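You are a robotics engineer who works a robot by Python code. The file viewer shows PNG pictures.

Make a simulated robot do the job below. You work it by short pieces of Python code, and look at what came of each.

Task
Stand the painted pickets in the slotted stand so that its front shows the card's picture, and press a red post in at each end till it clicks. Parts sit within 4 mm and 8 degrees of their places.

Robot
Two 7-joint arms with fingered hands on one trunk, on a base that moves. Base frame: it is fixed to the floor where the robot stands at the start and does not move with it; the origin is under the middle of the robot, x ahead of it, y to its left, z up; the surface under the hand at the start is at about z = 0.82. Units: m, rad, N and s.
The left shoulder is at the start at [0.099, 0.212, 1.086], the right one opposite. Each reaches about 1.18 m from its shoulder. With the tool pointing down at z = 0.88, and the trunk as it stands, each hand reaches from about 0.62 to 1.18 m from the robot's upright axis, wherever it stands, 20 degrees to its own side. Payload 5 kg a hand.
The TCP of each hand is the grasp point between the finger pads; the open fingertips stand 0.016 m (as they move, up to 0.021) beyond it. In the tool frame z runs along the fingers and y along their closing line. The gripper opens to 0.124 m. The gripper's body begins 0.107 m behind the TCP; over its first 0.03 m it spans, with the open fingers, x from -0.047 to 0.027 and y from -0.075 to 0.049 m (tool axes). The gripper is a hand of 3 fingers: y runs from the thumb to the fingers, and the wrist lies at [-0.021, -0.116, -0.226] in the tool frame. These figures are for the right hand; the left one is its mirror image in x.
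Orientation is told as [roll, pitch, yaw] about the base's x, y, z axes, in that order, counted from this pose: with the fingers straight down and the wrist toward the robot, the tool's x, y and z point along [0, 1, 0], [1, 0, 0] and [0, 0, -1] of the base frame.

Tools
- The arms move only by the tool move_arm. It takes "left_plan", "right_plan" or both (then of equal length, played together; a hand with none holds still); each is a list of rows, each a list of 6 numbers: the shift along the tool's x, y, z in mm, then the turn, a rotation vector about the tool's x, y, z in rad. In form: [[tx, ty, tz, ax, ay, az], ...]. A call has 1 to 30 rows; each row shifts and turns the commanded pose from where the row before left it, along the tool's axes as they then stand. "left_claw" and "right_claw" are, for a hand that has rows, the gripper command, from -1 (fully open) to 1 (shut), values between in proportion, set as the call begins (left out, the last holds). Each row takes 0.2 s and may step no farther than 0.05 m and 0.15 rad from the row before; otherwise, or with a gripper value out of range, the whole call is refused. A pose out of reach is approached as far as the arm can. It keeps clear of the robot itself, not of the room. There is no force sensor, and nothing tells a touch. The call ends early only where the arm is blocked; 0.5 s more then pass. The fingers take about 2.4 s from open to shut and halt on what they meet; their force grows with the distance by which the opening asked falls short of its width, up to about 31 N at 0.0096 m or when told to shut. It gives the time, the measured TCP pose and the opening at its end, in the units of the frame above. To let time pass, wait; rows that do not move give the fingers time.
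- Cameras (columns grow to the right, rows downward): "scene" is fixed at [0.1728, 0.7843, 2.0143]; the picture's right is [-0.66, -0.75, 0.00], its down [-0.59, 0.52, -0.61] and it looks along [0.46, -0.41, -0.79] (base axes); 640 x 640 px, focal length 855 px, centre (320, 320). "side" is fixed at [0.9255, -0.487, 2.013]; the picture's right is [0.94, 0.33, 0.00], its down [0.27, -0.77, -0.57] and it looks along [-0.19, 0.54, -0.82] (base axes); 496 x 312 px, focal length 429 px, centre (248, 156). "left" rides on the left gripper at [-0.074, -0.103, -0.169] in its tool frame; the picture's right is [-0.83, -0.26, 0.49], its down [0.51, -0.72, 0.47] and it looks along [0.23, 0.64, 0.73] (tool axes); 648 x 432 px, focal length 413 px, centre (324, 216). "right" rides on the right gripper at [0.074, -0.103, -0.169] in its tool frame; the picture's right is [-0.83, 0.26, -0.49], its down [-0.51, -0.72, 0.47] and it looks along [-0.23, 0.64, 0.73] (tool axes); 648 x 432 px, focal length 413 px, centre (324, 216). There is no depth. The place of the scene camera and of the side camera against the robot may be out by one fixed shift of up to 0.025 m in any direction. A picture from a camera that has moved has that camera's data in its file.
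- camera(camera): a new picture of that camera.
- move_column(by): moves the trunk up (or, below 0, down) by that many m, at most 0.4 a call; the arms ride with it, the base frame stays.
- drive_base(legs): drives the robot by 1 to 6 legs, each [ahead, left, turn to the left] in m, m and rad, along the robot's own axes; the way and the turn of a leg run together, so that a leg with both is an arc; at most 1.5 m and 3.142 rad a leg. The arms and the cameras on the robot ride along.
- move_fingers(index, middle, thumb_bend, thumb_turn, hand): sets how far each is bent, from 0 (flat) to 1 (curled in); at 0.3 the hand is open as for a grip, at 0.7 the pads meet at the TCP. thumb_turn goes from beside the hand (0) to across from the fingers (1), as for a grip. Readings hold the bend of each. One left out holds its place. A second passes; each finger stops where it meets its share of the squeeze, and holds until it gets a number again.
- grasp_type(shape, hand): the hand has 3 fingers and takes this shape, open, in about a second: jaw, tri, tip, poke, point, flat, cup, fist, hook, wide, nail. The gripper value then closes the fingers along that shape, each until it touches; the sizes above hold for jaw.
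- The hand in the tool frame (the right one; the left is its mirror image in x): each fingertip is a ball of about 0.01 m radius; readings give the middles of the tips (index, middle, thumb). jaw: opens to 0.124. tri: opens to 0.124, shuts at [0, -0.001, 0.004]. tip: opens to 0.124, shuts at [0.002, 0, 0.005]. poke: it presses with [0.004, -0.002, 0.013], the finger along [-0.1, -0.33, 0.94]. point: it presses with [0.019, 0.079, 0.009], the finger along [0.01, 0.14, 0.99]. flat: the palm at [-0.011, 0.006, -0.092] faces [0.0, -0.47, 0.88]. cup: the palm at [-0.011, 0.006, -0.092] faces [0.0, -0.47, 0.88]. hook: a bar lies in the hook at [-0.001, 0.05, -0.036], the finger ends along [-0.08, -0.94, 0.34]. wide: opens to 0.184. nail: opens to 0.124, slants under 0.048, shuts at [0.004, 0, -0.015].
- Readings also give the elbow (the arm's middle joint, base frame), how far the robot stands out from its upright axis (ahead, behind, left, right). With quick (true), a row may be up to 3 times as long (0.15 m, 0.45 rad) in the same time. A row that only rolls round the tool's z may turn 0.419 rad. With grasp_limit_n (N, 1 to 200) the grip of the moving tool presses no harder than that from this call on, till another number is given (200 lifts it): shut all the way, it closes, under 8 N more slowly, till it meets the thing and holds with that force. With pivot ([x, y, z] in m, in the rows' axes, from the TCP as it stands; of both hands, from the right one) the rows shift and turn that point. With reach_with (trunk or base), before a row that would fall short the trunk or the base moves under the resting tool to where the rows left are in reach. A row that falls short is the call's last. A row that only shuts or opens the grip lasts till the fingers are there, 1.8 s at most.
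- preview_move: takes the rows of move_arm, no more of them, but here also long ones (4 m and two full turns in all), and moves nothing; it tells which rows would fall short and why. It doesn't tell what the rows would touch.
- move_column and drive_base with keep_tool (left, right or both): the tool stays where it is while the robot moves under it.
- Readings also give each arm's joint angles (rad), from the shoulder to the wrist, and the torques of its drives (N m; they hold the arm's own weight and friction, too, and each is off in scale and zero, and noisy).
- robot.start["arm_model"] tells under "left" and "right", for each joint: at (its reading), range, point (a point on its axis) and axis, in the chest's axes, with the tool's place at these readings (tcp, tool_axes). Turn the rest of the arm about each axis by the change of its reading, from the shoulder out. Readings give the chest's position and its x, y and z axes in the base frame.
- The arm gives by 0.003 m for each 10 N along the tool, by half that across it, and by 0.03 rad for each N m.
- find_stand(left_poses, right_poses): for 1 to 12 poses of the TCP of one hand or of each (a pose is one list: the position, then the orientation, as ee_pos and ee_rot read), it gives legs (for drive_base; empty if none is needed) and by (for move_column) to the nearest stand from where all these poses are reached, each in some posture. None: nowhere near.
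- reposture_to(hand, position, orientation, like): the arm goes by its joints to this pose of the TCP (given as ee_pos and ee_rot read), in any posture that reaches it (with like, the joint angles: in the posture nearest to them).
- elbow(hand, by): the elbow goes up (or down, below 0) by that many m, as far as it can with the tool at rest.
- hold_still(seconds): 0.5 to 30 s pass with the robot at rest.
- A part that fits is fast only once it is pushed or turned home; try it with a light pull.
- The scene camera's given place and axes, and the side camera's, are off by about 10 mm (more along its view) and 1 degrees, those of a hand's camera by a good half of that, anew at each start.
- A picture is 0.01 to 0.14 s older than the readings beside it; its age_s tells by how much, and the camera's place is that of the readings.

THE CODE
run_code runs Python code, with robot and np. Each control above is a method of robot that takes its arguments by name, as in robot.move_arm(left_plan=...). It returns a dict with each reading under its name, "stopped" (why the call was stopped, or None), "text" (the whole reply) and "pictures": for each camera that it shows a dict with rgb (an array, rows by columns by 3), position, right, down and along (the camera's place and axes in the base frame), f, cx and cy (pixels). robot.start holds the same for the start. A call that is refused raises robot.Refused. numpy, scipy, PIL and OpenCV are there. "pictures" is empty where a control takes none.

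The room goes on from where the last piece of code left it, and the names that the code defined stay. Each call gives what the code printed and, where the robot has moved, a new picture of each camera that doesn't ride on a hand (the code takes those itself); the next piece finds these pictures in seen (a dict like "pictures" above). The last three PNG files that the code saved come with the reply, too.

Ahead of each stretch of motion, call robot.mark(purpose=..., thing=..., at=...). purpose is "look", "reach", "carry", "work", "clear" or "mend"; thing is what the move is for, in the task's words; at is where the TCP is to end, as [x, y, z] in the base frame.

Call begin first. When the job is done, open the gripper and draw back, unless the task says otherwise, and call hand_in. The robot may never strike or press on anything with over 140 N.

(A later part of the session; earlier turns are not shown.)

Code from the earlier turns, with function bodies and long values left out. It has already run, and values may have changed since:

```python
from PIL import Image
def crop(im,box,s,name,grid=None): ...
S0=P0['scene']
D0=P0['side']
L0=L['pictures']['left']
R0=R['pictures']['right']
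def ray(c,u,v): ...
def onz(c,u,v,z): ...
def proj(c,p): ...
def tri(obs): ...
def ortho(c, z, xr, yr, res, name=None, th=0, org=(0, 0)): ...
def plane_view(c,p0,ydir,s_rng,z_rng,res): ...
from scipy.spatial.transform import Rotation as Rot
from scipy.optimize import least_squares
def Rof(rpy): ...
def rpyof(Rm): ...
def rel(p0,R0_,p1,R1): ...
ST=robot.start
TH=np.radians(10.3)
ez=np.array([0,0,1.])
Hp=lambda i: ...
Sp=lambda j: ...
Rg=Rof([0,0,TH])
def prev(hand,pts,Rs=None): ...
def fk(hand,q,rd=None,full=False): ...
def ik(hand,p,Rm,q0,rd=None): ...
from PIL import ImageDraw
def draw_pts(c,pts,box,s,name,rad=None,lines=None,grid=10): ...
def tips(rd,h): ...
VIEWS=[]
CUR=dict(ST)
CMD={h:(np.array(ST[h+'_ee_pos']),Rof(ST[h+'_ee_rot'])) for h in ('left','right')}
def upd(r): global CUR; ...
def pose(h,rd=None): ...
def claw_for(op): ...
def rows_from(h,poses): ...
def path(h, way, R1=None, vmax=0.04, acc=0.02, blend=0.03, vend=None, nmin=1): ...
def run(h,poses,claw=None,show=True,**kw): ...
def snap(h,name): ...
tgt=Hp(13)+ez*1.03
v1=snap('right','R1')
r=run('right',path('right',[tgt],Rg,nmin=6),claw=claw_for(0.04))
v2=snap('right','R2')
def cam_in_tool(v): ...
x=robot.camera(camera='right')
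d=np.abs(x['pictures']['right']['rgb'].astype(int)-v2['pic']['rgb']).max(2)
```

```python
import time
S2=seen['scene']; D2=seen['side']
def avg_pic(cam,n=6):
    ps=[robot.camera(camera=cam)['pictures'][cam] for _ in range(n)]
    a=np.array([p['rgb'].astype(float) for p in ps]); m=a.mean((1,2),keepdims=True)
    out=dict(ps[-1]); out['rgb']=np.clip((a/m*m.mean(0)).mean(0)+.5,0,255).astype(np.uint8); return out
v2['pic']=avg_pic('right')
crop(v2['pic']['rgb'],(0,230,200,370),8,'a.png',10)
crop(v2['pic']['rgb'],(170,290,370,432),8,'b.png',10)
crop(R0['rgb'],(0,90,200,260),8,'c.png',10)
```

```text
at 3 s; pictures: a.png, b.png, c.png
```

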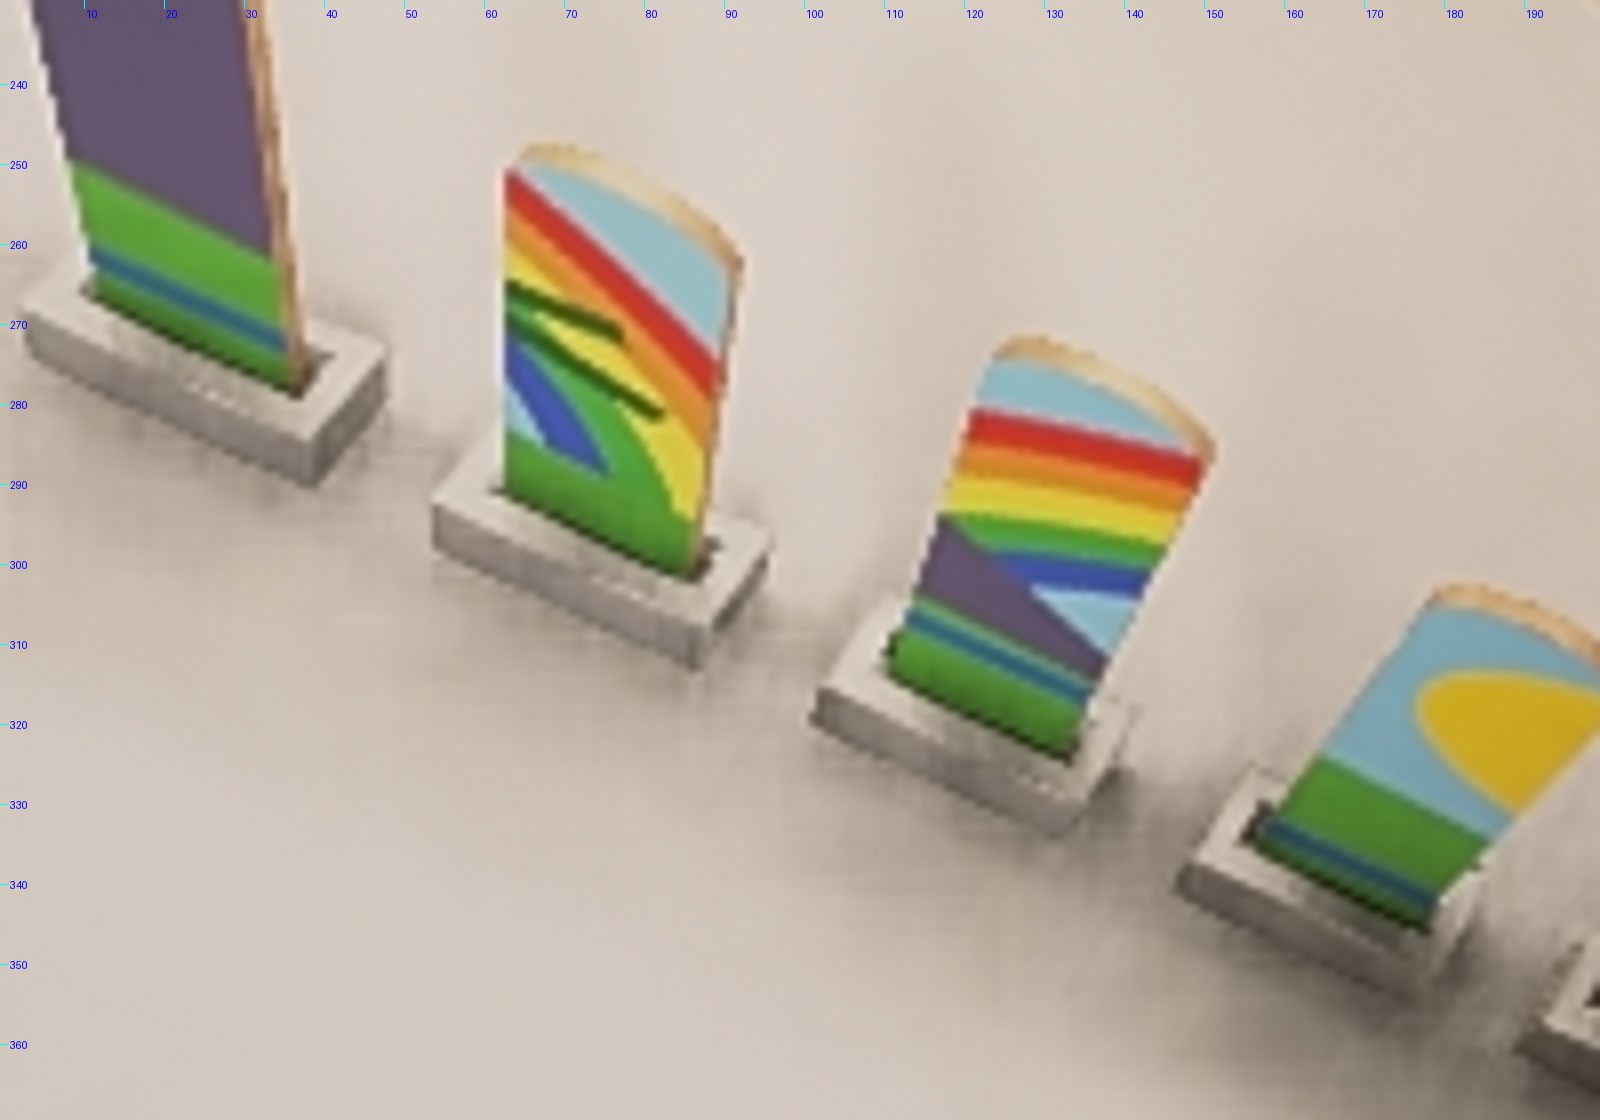

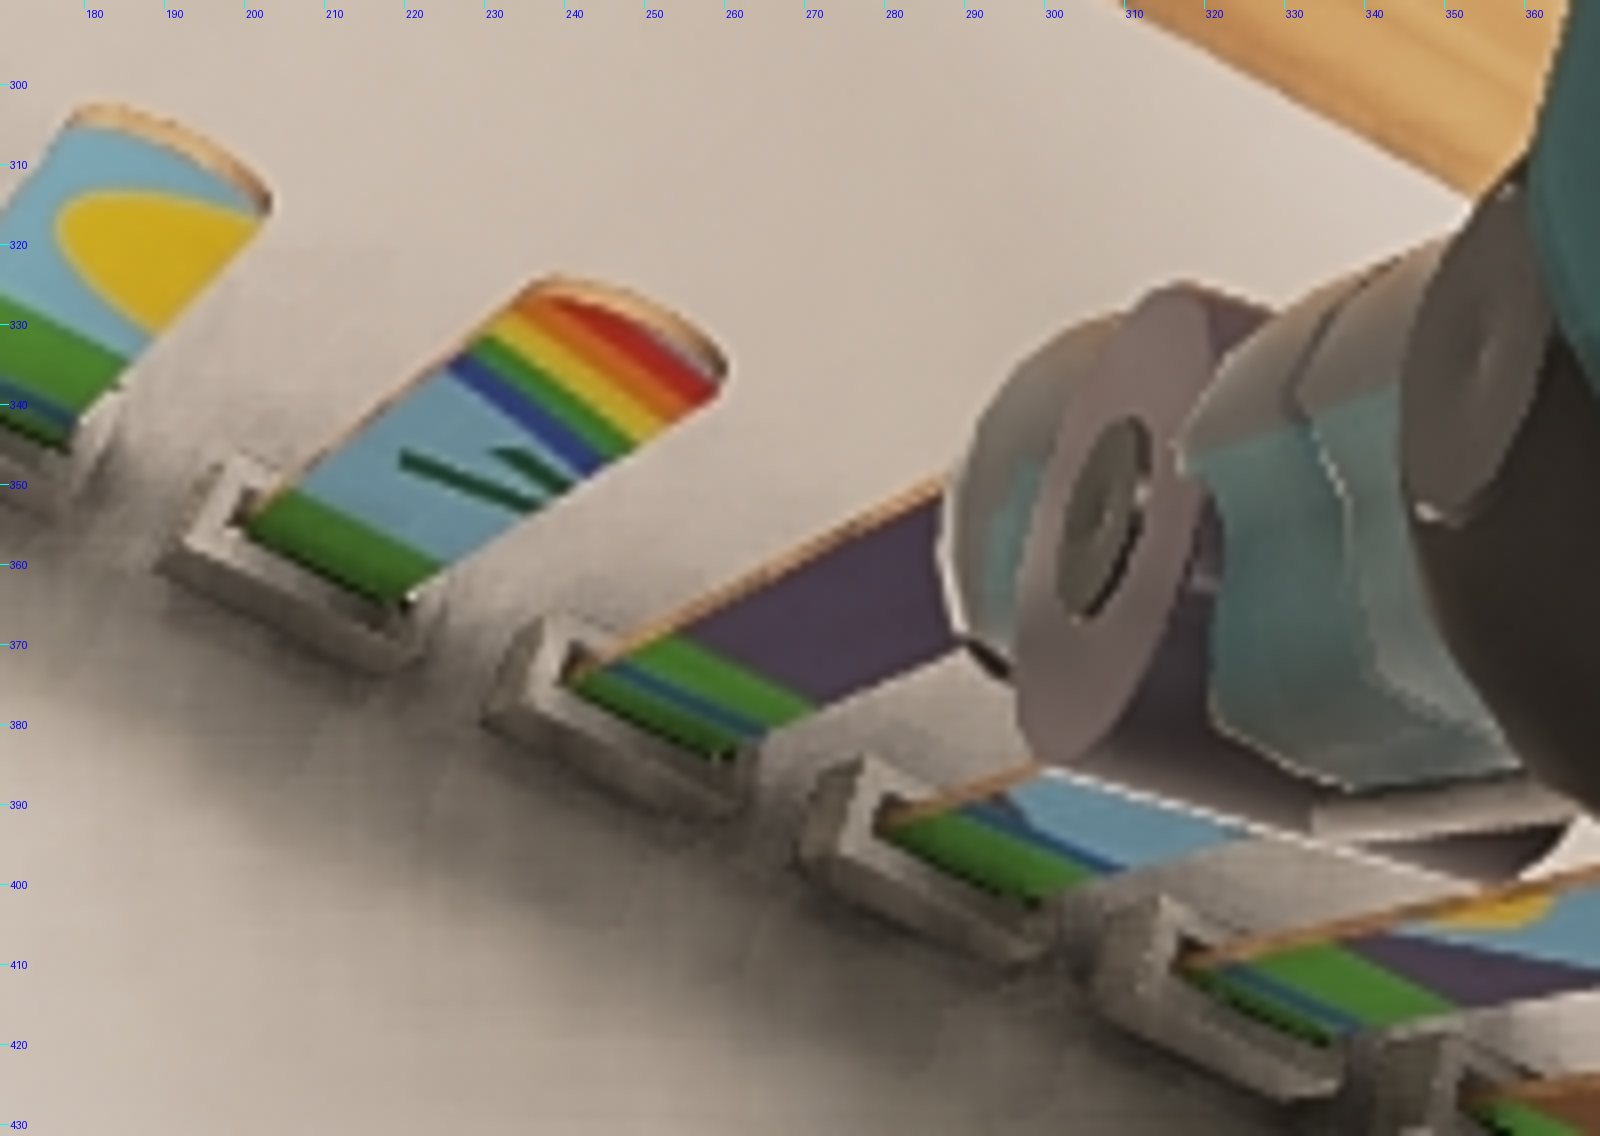

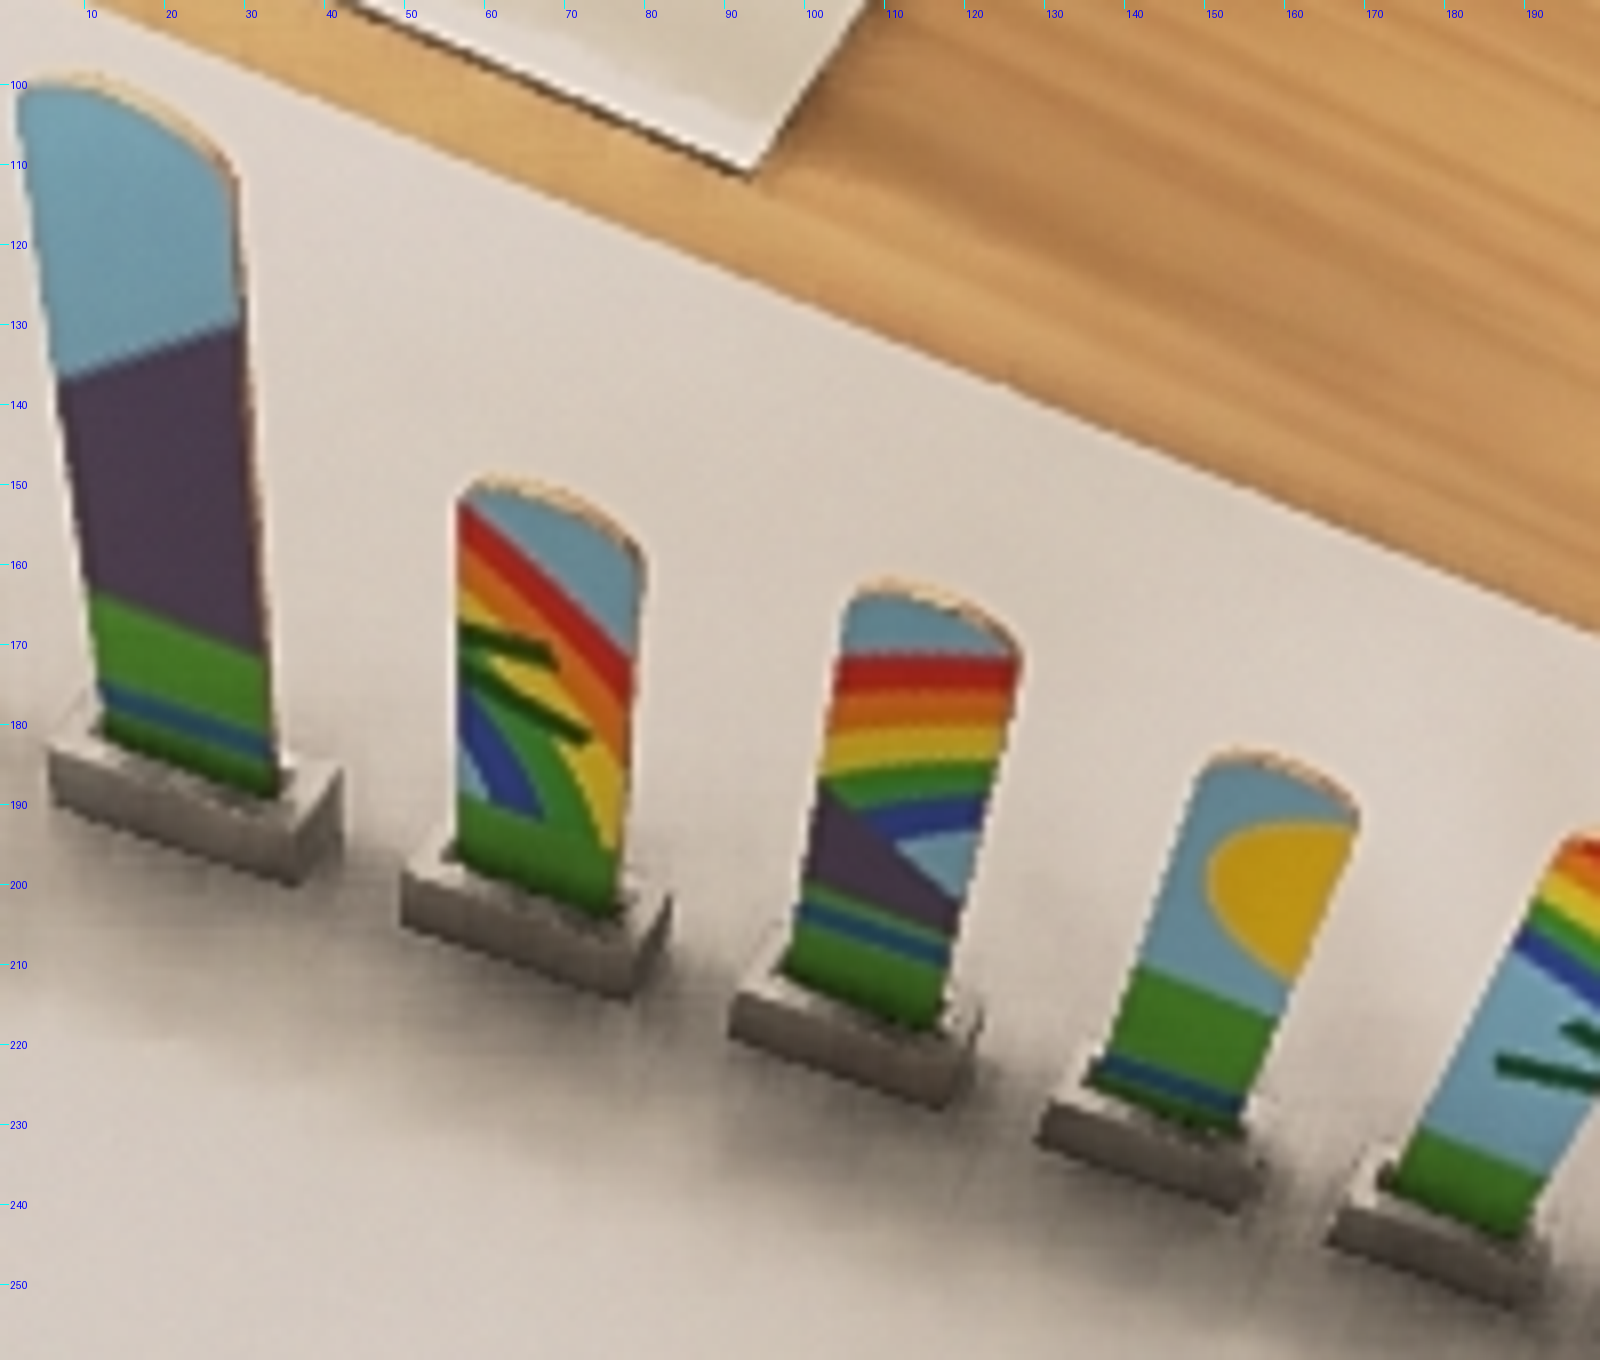

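```python
def camRt(c): return np.array(c['position'],float),np.array([c['right'],c['down'],c['along']],float).T
def mkcam(c,pos,Rc):
    o=dict(c); o['position']=pos; o['right'],o['down'],o['along']=Rc[:,0],Rc[:,1],Rc[:,2]; return o
def orth(Rc):
    u,_,vt=np.linalg.svd(Rc); return u@vt
def corr(c,d,e=None):
    # d: mount error in the camera's own axes (shift, turn); e: error of this one reading
    p,Rc=camRt(c); Rc=orth(Rc); d=np.asarray(d,float)+(0 if e is None else np.asarray(e))
    return mkcam(c,p+Rc@d[:3],Rc@Rot.from_rotvec(d[3:]).as_matrix())
G=dict(X0=0.833,Y0=0.227,th=TH,zm=0.822,hp=0.038,hl=0.0135,hd=0.006,hh=0.012,
  mx0=-0.26,mx1=0.10,my0=-0.355,my1=0.355,
  sx=-0.197,sy=0.0,sth=0.0,sp=0.021,rw=0.008,zr=0.845,so=0.205,sh=0.009,zs=0.85,bx=0.025,by=0.215,zb=0.835,wx=0.033,wy=0.223)
def TW(g,p):
    p=np.asarray(p,float);c,s=np.cos(g['th']),np.sin(g['th'])
    return np.stack([g['X0']+c*p[...,0]-s*p[...,1],g['Y0']+s*p[...,0]+c*p[...,1],p[...,2]],-1)
def SW(g,p):
    p=np.asarray(p,float);c,s=np.cos(g['sth']),np.sin(g['sth'])
    return TW(g,np.stack([g['sx']+c*p[...,0]-s*p[...,1],g['sy']+s*p[...,0]+c*p[...,1],p[...,2]],-1))
sg={'F':-1,'B':1,'L':1,'R':-1}
def mp(g,name):
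    t=name.split('.')
    if t[0]=='H':
        i=int(t[1]);k=t[2]
        return TW(g,[sg[k[0]]*g['hd'],(9.5-i)*g['hp']+sg[k[1]]*g['hl'],g['zm']+(g['hh'] if k[2]=='T' else 0)])
    if t[0]=='mat': return TW(g,[g['mx0'] if t[1][0]=='F' else g['mx1'],g['my1'] if t[1][1]=='L' else g['my0'],g['zm']])
    if t[0]=='rail': k=t[1]; return SW(g,[sg[k[0]]*g['rw'],sg[k[1]]*9*g['sp'],g['zr'] if k[2]=='T' else g['zb']])
    if t[0]=='div': return SW(g,[0,(9-int(t[1]))*g['sp'],g['zr']])
    if t[0]=='sock': k=t[2]; return SW(g,[sg[k[0]]*g['sh'],sg[t[1]]*g['so']+sg[k[1]]*g['sh'],g['zs']])
    if t[0]=='board': k=t[1]; return SW(g,[sg[k[0]]*g['bx'],sg[k[1]]*g['by'],g['zb']])
    if t[0]=='sheet': k=t[1]; return SW(g,[sg[k[0]]*g['wx'],sg[k[1]]*g['wy'],g['zm']+0.002])
    return np.array([g[t[1]+a] for a in 'xyz'])
OBS={'L0':{'H.1.FLB':(353.9,225.3),'H.1.FRB':(369.7,212.2),'H.2.FLB':(377.7,206.4),'H.2.FRB':(393.7,193.5),'H.3.FLB':(401.7,187.3),'H.3.FRB':(418.2,174.2),'H.4.FLB':(426.2,167.5),'H.4.FRB':(442.6,154.6),'H.5.FLB':(450.8,147.7),'H.5.FRB':(467.7,134.4),'H.6.FLB':(475.9,127.7),'H.6.FRB':(493.3,113.9),'H.7.FLB':(501.7,107.3),'H.7.FRB':(519.3,93.5),'H.8.FLB':(527.7,86.2),'H.9.FLB':(554.4,64.8),'H.9.FRB':(573.3,50.2),'H.10.FLB':(581.5,43.1),'H.11.FLB':(608.8,21.1),
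 'rail.BLT':(561.2,238.8),'rail.FLT':(578.4,252.9),'rail.FLB':(578.5,258.5),'div.1':(589.5,230.5),'div.2':(610.6,215.5),'div.3':(631.9,199.6),'sock.L.BL':(537.1,257.4),'sock.L.BR':(552.4,245.6),'sock.L.FR':(567.6,258.9),'sock.L.FL':(551.9,270.6),'board.BL':(522.4,255.9),'board.FL':(563.9,294.1),'sheet.BL':(509.9,257.6),'sheet.FL':(563.8,310.6),'p.sup':(440.6,55.5),'p.picTL':(129.5,48.5),'mat.FL':(459,418.5)},
 'S':{'sock.R.BR':(477.5,317.4),'sock.R.FR':(484.2,321.6),'sock.R.FL':(478.6,325.9),'sock.R.BL':(471.6,322.4),'rail.BRT':(468.8,325.5),'rail.FRT':(477.1,330.5),'div.17':(466.4,336.4),'div.16':(459.9,344.1),'div.14':(446.2,359.8),'div.10':(417.9,392.9),'div.9':(410.6,401.4),'div.8':(403.2,409.9),'div.7':(395.6,418.9),'div.6':(388.1,427.8),'div.5':(380.2,436.9),'div.4':(372.2,446.2),'board.BR':(469.2,316.5),'board.FR':(492.8,330.6),'sheet.FR':(499.4,331.9),'p.cbFR':(254.9,321.7),'p.cardLR':(245.1,274.7),'p.picLR':(233.5,276.7),'p.sup':(219.1,346.3),'p.picTL':(5.7,353.9),'mat.BR':(386,210.5),'mat.FR':(545.7,293.5),'mat.BL':(122.3,464.7),'H.18.FLB':(418.7,249),'H.17.FLB':(407.3,260.8),'H.12.FLB':(345.6,323.8),'H.13.FLB':(358.3,310.8),'H.1.FLB':(184.3,492.2)},
 'R0':{'H.9.FLT':(5.5,183.9),'H.9.FLB':(5.75,189.9),'H.9.FRB':(36.6,200.4),'H.9.FRT':(36.6,193.9),'H.9.BRT':(42.4,185.4),'H.10.FLT':(49.75,199.1),'H.10.FLB':(49.5,204.75),'H.10.FRB':(78.4,214.6),'H.10.BRT':(83.5,201.1),'H.11.FLT':(91.6,213.6),'H.11.FLB':(90.4,218.9),'H.11.FRB':(117.4,228.4),'H.12.FLT':(130.75,227.25),'H.12.FLB':(128.75,232.25),'H.12.FRB':(154,241.25),'H.13.FLB':(165,244.9),'H.13.FRB':(188.5,253.4),'H.16.FLB':(261.5,277.5),'H.16.FRB':(282,285),'H.17.FLB':(290.75,287.5),'H.17.FRB':(310.5,294.5),'H.18.FLB':(318.5,297.75),'H.18.FRB':(336.5,304),'mat.BR':(357,235.5),'p.cbFR':(93,111.4),'p.cbBR':(150.5,27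),'p.cardLR':(107.5,24),'p.sup':(24.5,71),'sheet.BR':(224.5,422.5)},
 'R2':{'H.9.FLT':(2.25,268.25),'H.9.FRT':(38.9,284.1),'H.9.BRT':(48,273),'H.9.FRB':(38.5,290.5),'H.10.FLT':(53.5,292.4),'H.10.FRT':(87.4,307.9),'H.10.BRT':(96.1,296.6),'H.10.FLB':(53.5,297.6),'H.10.FRB':(86.6,313.25),'H.11.FLT':(102,315.25),'H.11.FLB':(100.5,319.25),'H.11.FRB':(131.75,334.25),'H.12.FLT':(149,337.2),'H.12.FLB':(146.1,340.1),'H.12.BLT':(156.2,325),'H.13.FLT':(192.6,357.6),'H.13.FLB':(188.7,360.2),'H.13.BLT':(198.6,346),'H.14.FLB':(229.5,379.3),'H.14.BLT':(238.2,366),'H.15.BLT':(277.4,384),'H.16.BLT':(314.8,401.5),'p.cbFR':(133.5,172.3),'p.cbBR':(217.1,74.3),'p.cardLR':(163.1,80.7),'p.picLR':(143.5,51.1),'p.sup':(63.5,119.5)},
 'D':{'mat.BR':(323.5,303.3),'mat.FR':(192.7,285.3),'mat.BL':(330.4,104.7),'mat.FL':(233.8,94.5),'board.FR':(212,238.7),'board.BR':(229.6,241),'board.FL':(235.2,122.2),'board.BL':(250,124.1)}}
CAM={'L0':('left',L0),'R0':('right',R0),'R2':('right',v2['pic']),'S':('scene',S0),'D':('side',D0)}
for nm in ('sup','picTL','cbFR','cbBR','cardLR','picLR'):
    p,_=tri([(CAM[k][1],*o['p.'+nm]) for k,o in OBS.items() if 'p.'+nm in o])
    for a,x in zip('xyz',p): G[nm+a]=x
draw_pts(L0,tips(ST,'left'),(230,140,400,260),7,'a.png',0.01)
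draw_pts(v2['pic'],tips(v2['rd'],'right'),(280,190,420,300),8,'b.png',0.01)
draw_pts(S2,tips(v2['rd'],'right'),(320,150,440,260),9,'c.png',0.01)
def ba(extra=None,verbose=True):
    keys=list(G); cams=['left','right','scene','side']; hv=[k for k in OBS if CAM[k][0] in('left','right')]
    x0=np.r_[[G[k] for k in keys],np.zeros(24+6*len(hv)),0.0]
    def unp(x):
        g=dict(zip(keys,x)); n=len(keys)
        Dm={c:x[n+6*i:n+6*i+6] for i,c in enumerate(cams)}; n+=24
        E={k:x[n+6*i:n+6*i+6] for i,k in enumerate(hv)}
        return g,Dm,E,x[-1]
    def f(x,rep=False):
        g,Dm,E,tz=unp(x); res=[]
        for k,o in OBS.items():
            c=corr(CAM[k][1],Dm[CAM[k][0]],E.get(k))
            r=proj(c,np.array([mp(g,n) for n in o]))-np.array(list(o.values()))
            if rep: print(k,'rms',np.sqrt((r**2).mean()).round(2),[(n,np.round(q,1)) for n,q in zip(o,r) if np.abs(q).max()>1])
            res.append(r.ravel()/0.5)
        for k,p,uv,sig in (extra or []):
            c=corr(CAM[k][1],Dm[CAM[k][0]],E.get(k)); r=proj(c,p+ez*tz)-uv
            if rep: print('tip',k,np.round(r,1))
            res.append(r/sig)
        for c in cams: res.append(Dm[c]/(np.array([.005]*3+[.01]*3) if c in('left','right') else np.array([.015]*3+[.017]*3)))
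        for k in hv: res.append(E[k]/np.array([.001]*3+[.0015]*3))
        res.append([tz/0.002,(g['zm']-0.822)/0.01])
        return np.concatenate(res)
    r=least_squares(f,x0,loss='soft_l1',f_scale=2,x_scale=0.001)
    if verbose: f(r.x,True)
    return unp(r.x)
g,Dm,E,tz=ba()
print({k:round(float(v),4) for k,v in g.items()}); print(Dm); print(E)
```

```text
L0 rms 0.31 [('rail.FLB', array([0.1, 1.4]))]
S rms 0.44 [('sock.R.FL', array([1.1, 1.1])), ('H.12.FLB', array([1.5, 0.1])), ('H.13.FLB', array([ 1.5, -0.1]))]
R0 rms 0.29 []
R2 rms 0.35 []
D rms 0.23 []
{'X0': 0.8318, 'Y0': 0.2347, 'th': 0.184, 'zm': 0.8339, 'hp': 0.0379, 'hl': 0.013, 'hd': 0.0052, 'hh': 0.0117, 'mx0': -0.2486, 'mx1': 0.1063, 'my0': -0.3571, 'my1': 0.3579, 'sx': -0.1944, 'sy': 0.0002, 'sth': -0.0011, 'sp': 0.021, 'rw': 0.0089, 'zr': 0.8599, 'so': 0.2067, 'sh': 0.0082, 'zs': 0.86, 'bx': 0.0247, 'by': 0.2194, 'zb': 0.8436, 'wx': 0.0336, 'wy': 0.2279, 'supx': 0.9588, 'supy': 0.3494, 'supz': 0.8272, 'picTLx': 0.9666, 'picTLy': 0.6729, 'picTLz': 1.0896, 'cbFRx': 0.9599, 'cbFRy': 0.2689, 'cbFRz': 0.8268, 'cbBRx': 1.1938, 'cbBRy': 0.3226, 'cbBRz': 0.784, 'cardLRx': 0.9701, 'cardLRy': 0.2705, 'cardLRz': 0.9461, 'picLRx': 0.9718, 'picLRy': 0.2927, 'picLRz': 0.9561}
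{'left': array([-0.0037, -0.0041,  0.0047, -0.0039, -0.0061, -0.0047]), 'right': array([ 0.0017,  0.0048,  0.001 , -0.0008, -0.007 , -0.0022]), 'scene': array([-0.0023,  0.0124, -0.0183,  0.015 , -0.0099,  0.0081]), 'side': array([-0.0068,  0.0021,  0.021 ,  0.0065,  0.0115,  0.014 ])}
{'L0': array([-0.0001, -0.0002,  0.0002, -0.0001, -0.0001, -0.0001]), 'R0': array([ 0.0008,  0.0001, -0.0003, -0.0003,  0.0007,  0.0013]), 'R2': array([-0.0007,  0.0001,  0.0003,  0.0003, -0.0009, -0.0013])}
at 3 s; pictures: a.png, b.png, c.png
```

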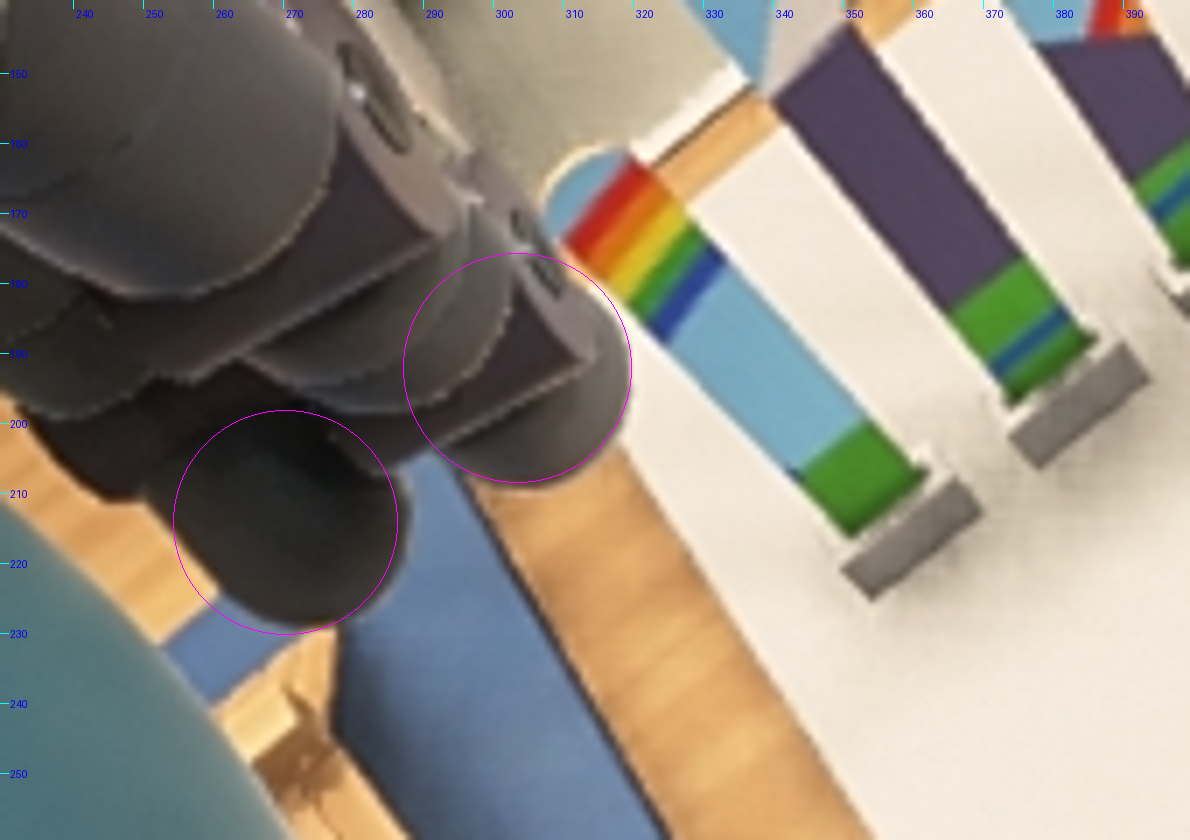

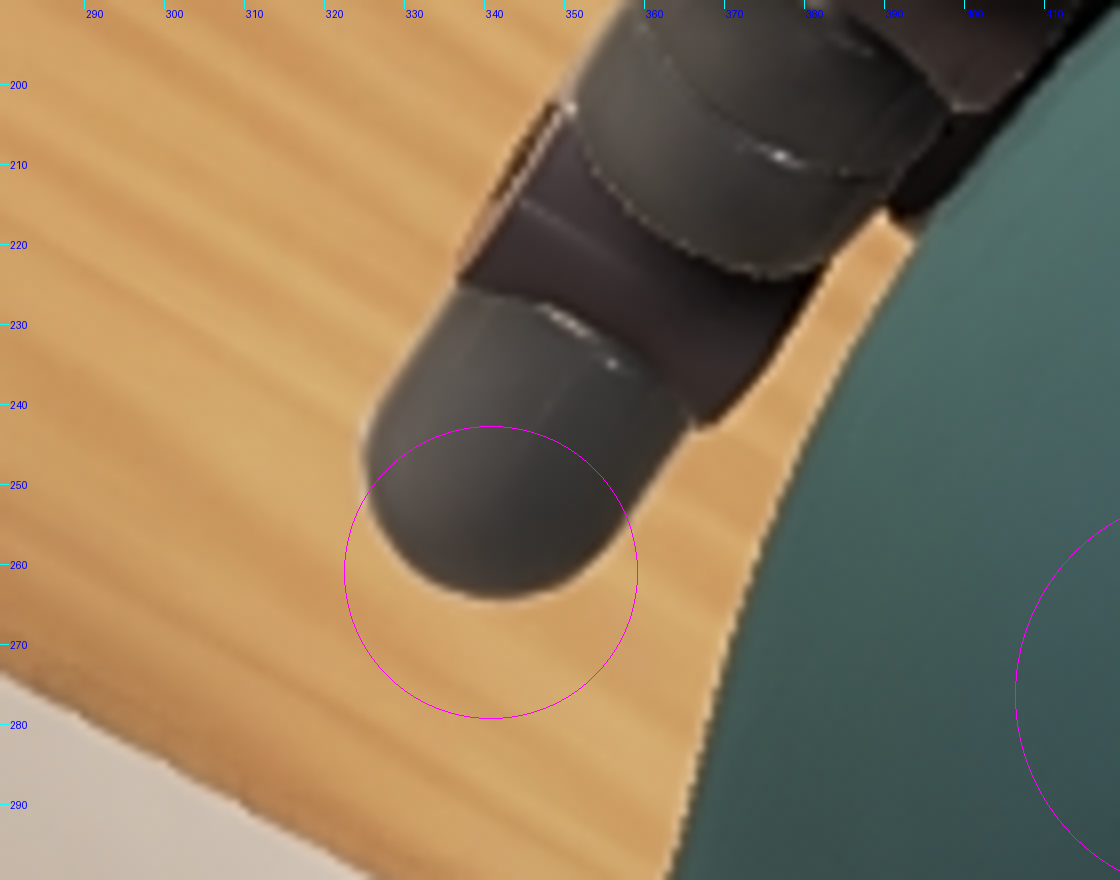

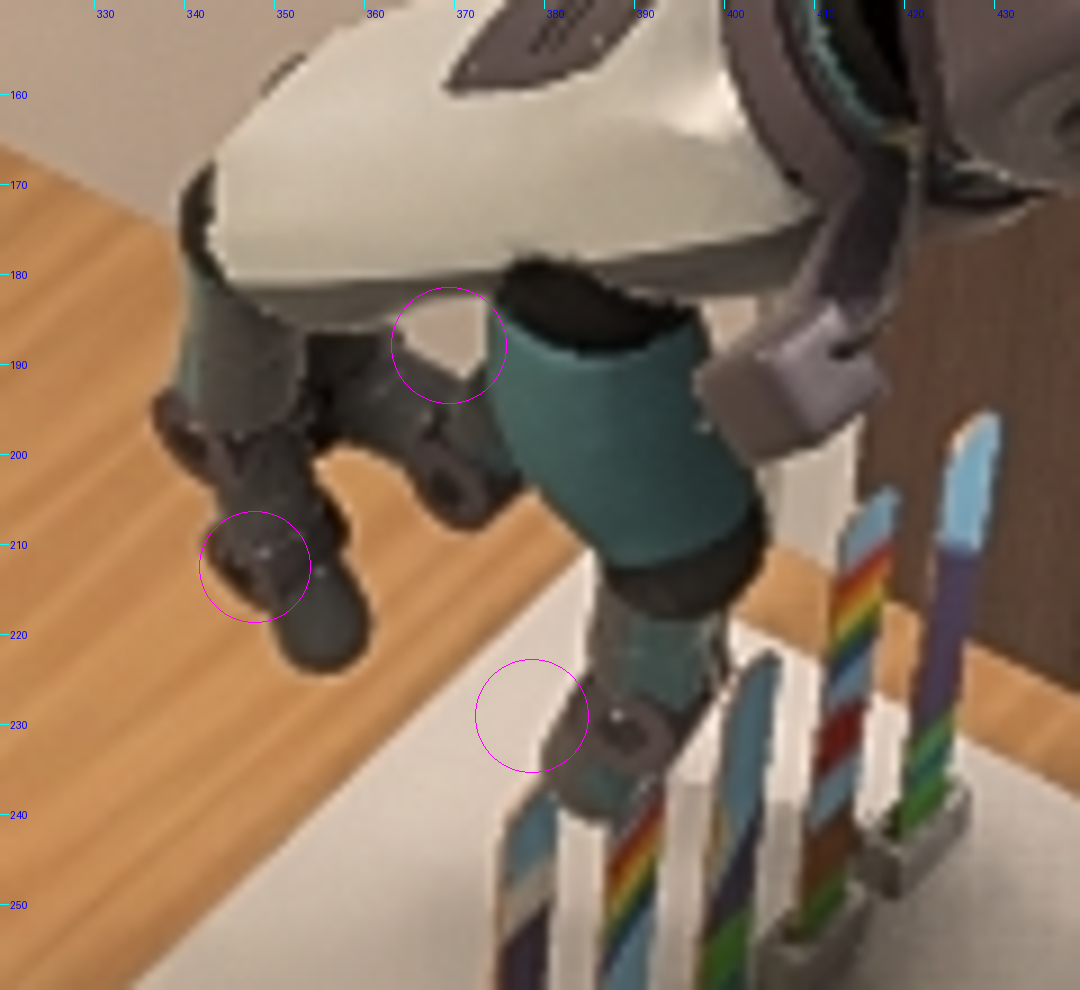

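```python
for k in ('R0','R2'): OBS[k].pop('p.cbBR',None)
for a in 'xyz': G.pop('cbBR'+a,None)
t0=tips(ST,'right');t2=tips(v2['rd'],'right');tl=tips(ST,'left')
def tip_via_cam(v,k):
    # fingertip placed by the camera's own reading of the hand, so that the pose noise cancels
    p,Rc=camRt(v['pic']); sgn=1 if v['hand']=='right' else -1
    Rm=orth(Rc)@RCT[v['hand']].T
    return p+Rm@(np.array(v['rd'][v['hand']+'_fingertips'][k])-np.array([0.074*sgn,-0.103,-0.169]))
RCT={'right':orth(np.mean([cam_in_tool(v)[1] for v in VIEWS if v['hand']=='right'],0))}
Mx=np.diag([-1,1,1.]); RCT['left']=Mx@RCT['right']@Mx
print(RCT)
EX=[('R0',tip_via_cam(VIEWS[0],0),(350,184.5),1.2),('R0',tip_via_cam(VIEWS[0],1),(381.3,205.2),1.2),('R2',tip_via_cam(v2,0),(341.8,247),1.2),
    ('L0',tip_via_cam(VIEWS[1],0),(303.2,193.3),1.2),('L0',tip_via_cam(VIEWS[1],1),(271.5,213.5),1.2),
    ('S',t0[0],(419.6,193.5),1.0),('S',t0[2],(493,240),1.0),('S',t2[0],(355.3,218.7),0.8),('S',t2[2],(386,234.8),1.0),('D',t0[2],(215.5,182.5),1.0),('D',t0[1],(269.3,204.7),1.0)]
g,Dm,E,tz=ba(EX)
print({k:round(float(v),4) for k,v in g.items()}); print(Dm); print(E,tz)
def hview(c,g,srng,zrng=(0.82,0.99),res=0.0004,xo=0.0):
    p0=TW(g,[xo,0,0]); d=TW(g,[xo,-1,0])-p0
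    return plane_view(c,p0,d,srng,zrng,res)
ims=[hview(corr(CAM[k][1],Dm[CAM[k][0]],E.get(k)),g,(-0.36,0.36),xo=-0.001) for k in ('S','L0','R0','R2')]
im=np.vstack(ims)
for i in range(1,19):
    x=int(round(((i-9.5)*g['hp']+0.36)/0.0004)); im[::4,x]=(255,0,255)
Image.fromarray(im).save('a.png')
```

```text
{'right': array([[-0.8304, -0.5063, -0.2324],
       [ 0.2607, -0.7218,  0.6411],
       [-0.4923,  0.4718,  0.7314]]), 'left': array([[-0.8304,  0.5063,  0.2324],
       [-0.2607, -0.7218,  0.6411],
       [ 0.4923,  0.4718,  0.7314]])}
L0 rms 0.31 [('rail.FLB', array([0.1, 1.4]))]
S rms 0.46 [('sock.R.FL', array([1.1, 1.2])), ('H.12.FLB', array([1.5, 0.1])), ('H.13.FLB', array([ 1.5, -0. ]))]
R0 rms 0.3 []
R2 rms 0.36 []
D rms 0.27 []
tip R0 [-2.4 -0.3]
tip R0 [-0.5  0. ]
tip R2 [3.1 0.9]
tip L0 [1.3 0.2]
tip L0 [-0.8  1.9]
tip S [-0.3  0.7]
tip S [-2.2 -1.2]
tip S [ 0.8 -1. ]
tip S [ 0.5 -1.1]
tip D [ 0.8 -0.6]
tip D [ 0.  -0.4]
{'X0': 0.8307, 'Y0': 0.2342, 'th': 0.1901, 'zm': 0.8305, 'hp': 0.038, 'hl': 0.0131, 'hd': 0.0052, 'hh': 0.0117, 'mx0': -0.2495, 'mx1': 0.1071, 'my0': -0.3586, 'my1': 0.3592, 'sx': -0.1952, 'sy': 0.0006, 'sth': -0.0005, 'sp': 0.0211, 'rw': 0.0089, 'zr': 0.8565, 'so': 0.2076, 'sh': 0.0082, 'zs': 0.8566, 'bx': 0.0248, 'by': 0.2204, 'zb': 0.8403, 'wx': 0.0336, 'wy': 0.2288, 'supx': 0.9577, 'supy': 0.3499, 'supz': 0.8241, 'picTLx': 0.9632, 'picTLy': 0.6752, 'picTLz': 1.0872, 'cbFRx': 0.9594, 'cbFRy': 0.2693, 'cbFRz': 0.8234, 'cardLRx': 0.9694, 'cardLRy': 0.2711, 'cardLRz': 0.9431, 'picLRx': 0.971, 'picLRy': 0.2933, 'picLRz': 0.9533}
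{'left': array([ 0.0006,  0.0012,  0.0037, -0.0018, -0.0102, -0.0104]), 'right': array([ 0.001 ,  0.0086,  0.0016,  0.005 , -0.0072, -0.0055]), 'scene': array([ 0.0037,  0.0157, -0.0219,  0.0158, -0.0133,  0.0035]), 'side': array([ 0.0006, -0.0011,  0.0152,  0.0027,  0.0046,  0.0108])}
{'L0': array([ 0.    ,  0.    ,  0.0001, -0.    , -0.0002, -0.0002]), 'R0': array([ 0.0007,  0.0003, -0.0001, -0.0005,  0.0013,  0.001 ]), 'R2': array([-0.0007, -0.    ,  0.0002,  0.0006, -0.0015, -0.0011])} 0.0009407884306977419
at 3 s; pictures: a.png
```

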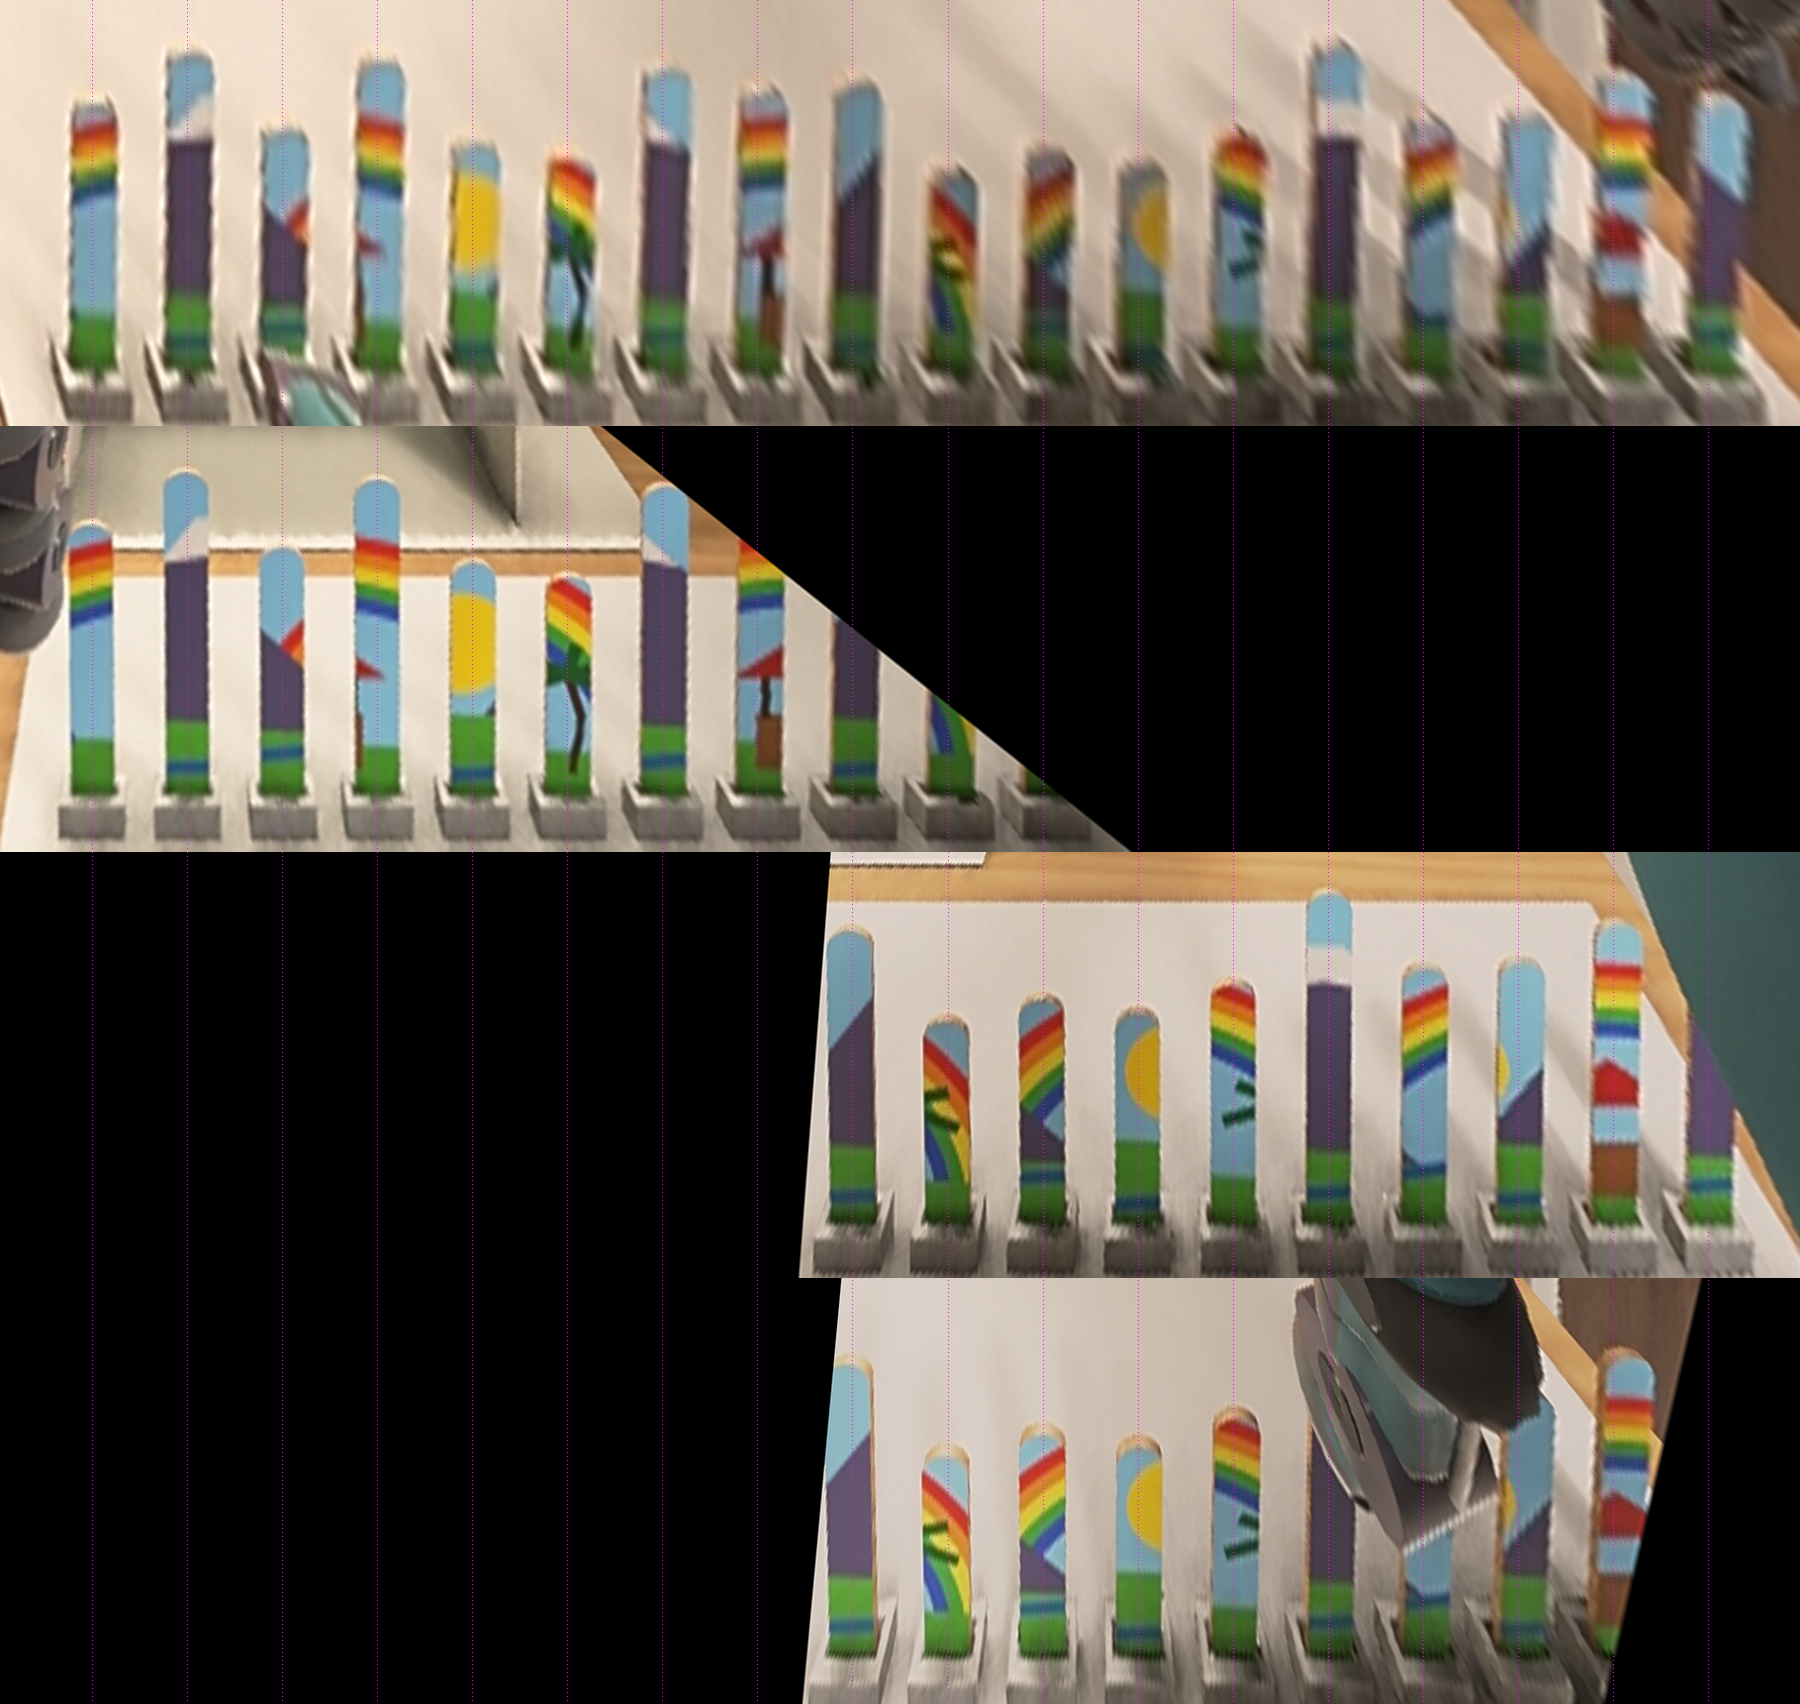

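```python
G.update(g)
TOPH={1:.9496,2:.971,3:.9404,4:.9684,5:.935,6:.930,7:.9656,8:.955,9:.958,10:.9224,11:.931,12:.9256,13:.937,14:.973,15:.943,16:.946,17:.960,18:.952}
LEN={i:z-0.8305 for i,z in TOPH.items()}
def axes_T(g):
    t=g['th']; return np.array([np.cos(t),np.sin(t),0]),np.array([-np.sin(t),np.cos(t),0])
ex,ey=axes_T(G); Rg=Rof([0,0,G['th']])
MOUNT={'right':np.array([0.074,-0.103,-0.169]),'left':np.array([-0.074,-0.103,-0.169])}
def pose_from_cam(h,c):
    p,Rc=camRt(c); Rm=orth(Rc)@RCT[h].T
    return p-Rm@MOUNT[h],Rm
pc,Rc_=pose_from_cam('right',corr(v2['pic'],E['R2']))
print(pc,rpyof(Rc_),pose('right')[0],CMD['right'][0])
goal=TW(G,[0,(9.5-13)*G['hp'],G['zm']+LEN[13]-0.013])-Rg@np.array([0.0006,-0.001,0.004])
off=CMD['right'][0]-0.5*(pc+pose('right')[0]); print(goal,off)
robot.mark(purpose='reach',thing='picket for slot 16',at=[float(x) for x in goal])
tg=goal+off
r=run('right',path('right',[tg+ez*0.04,tg],Rg,vmax=0.03,acc=0.012,vend=0.006),claw=claw_for(0.03))
print(r['right_fingertips'])
v3=snap('right','R3'); v3['pic']=avg_pic('right',4)
print(pose_from_cam('right',v3['pic'])[0],fk('right',CUR['right_joint angles'],CUR)[0])
def holder_lines(g,idx=range(1,19)):
    Ls=[]
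    for i in idx:
        Ls.append([mp(g,'H.%d.%sT'%(i,k)) for k in ('FL','FR','BR','BL','FL')])
        Ls.append([mp(g,'H.%d.%s'%(i,k)) for k in ('FLT','FLB','FRB','FRT')])
    return Ls
c3=corr(v3['pic'],Dm['right'])
draw_pts(c3,tips(CUR,'right'),(0,100,420,432),4,'a.png',0.009,holder_lines(G,range(8,17)),grid=20)
```

```text
[0.8572 0.0923 1.0283] [0.0048 0.0033 0.1815] [0.857  0.0919 1.0295] [0.8565 0.0963 1.03  ]
[0.8569 0.1031 0.928 ] [-0.0006  0.0042  0.0011]
right t 4.4 rows 6 stopped None pos [0.8552 0.1074 0.9291] err mm [-1.2  0.  -0. ] rot err [ 0.0066 -0.0028 -0.0011] open 0.0301
[[0.0009, 0.0246, 0.0044], [-0.0127, -0.003, -0.0572], [-0.0005, -0.0261, 0.0036]]
[0.8554 0.1048 0.9292] [0.8569 0.1073 0.93  ]
at 4 s; pictures: scene, side, a.png
```

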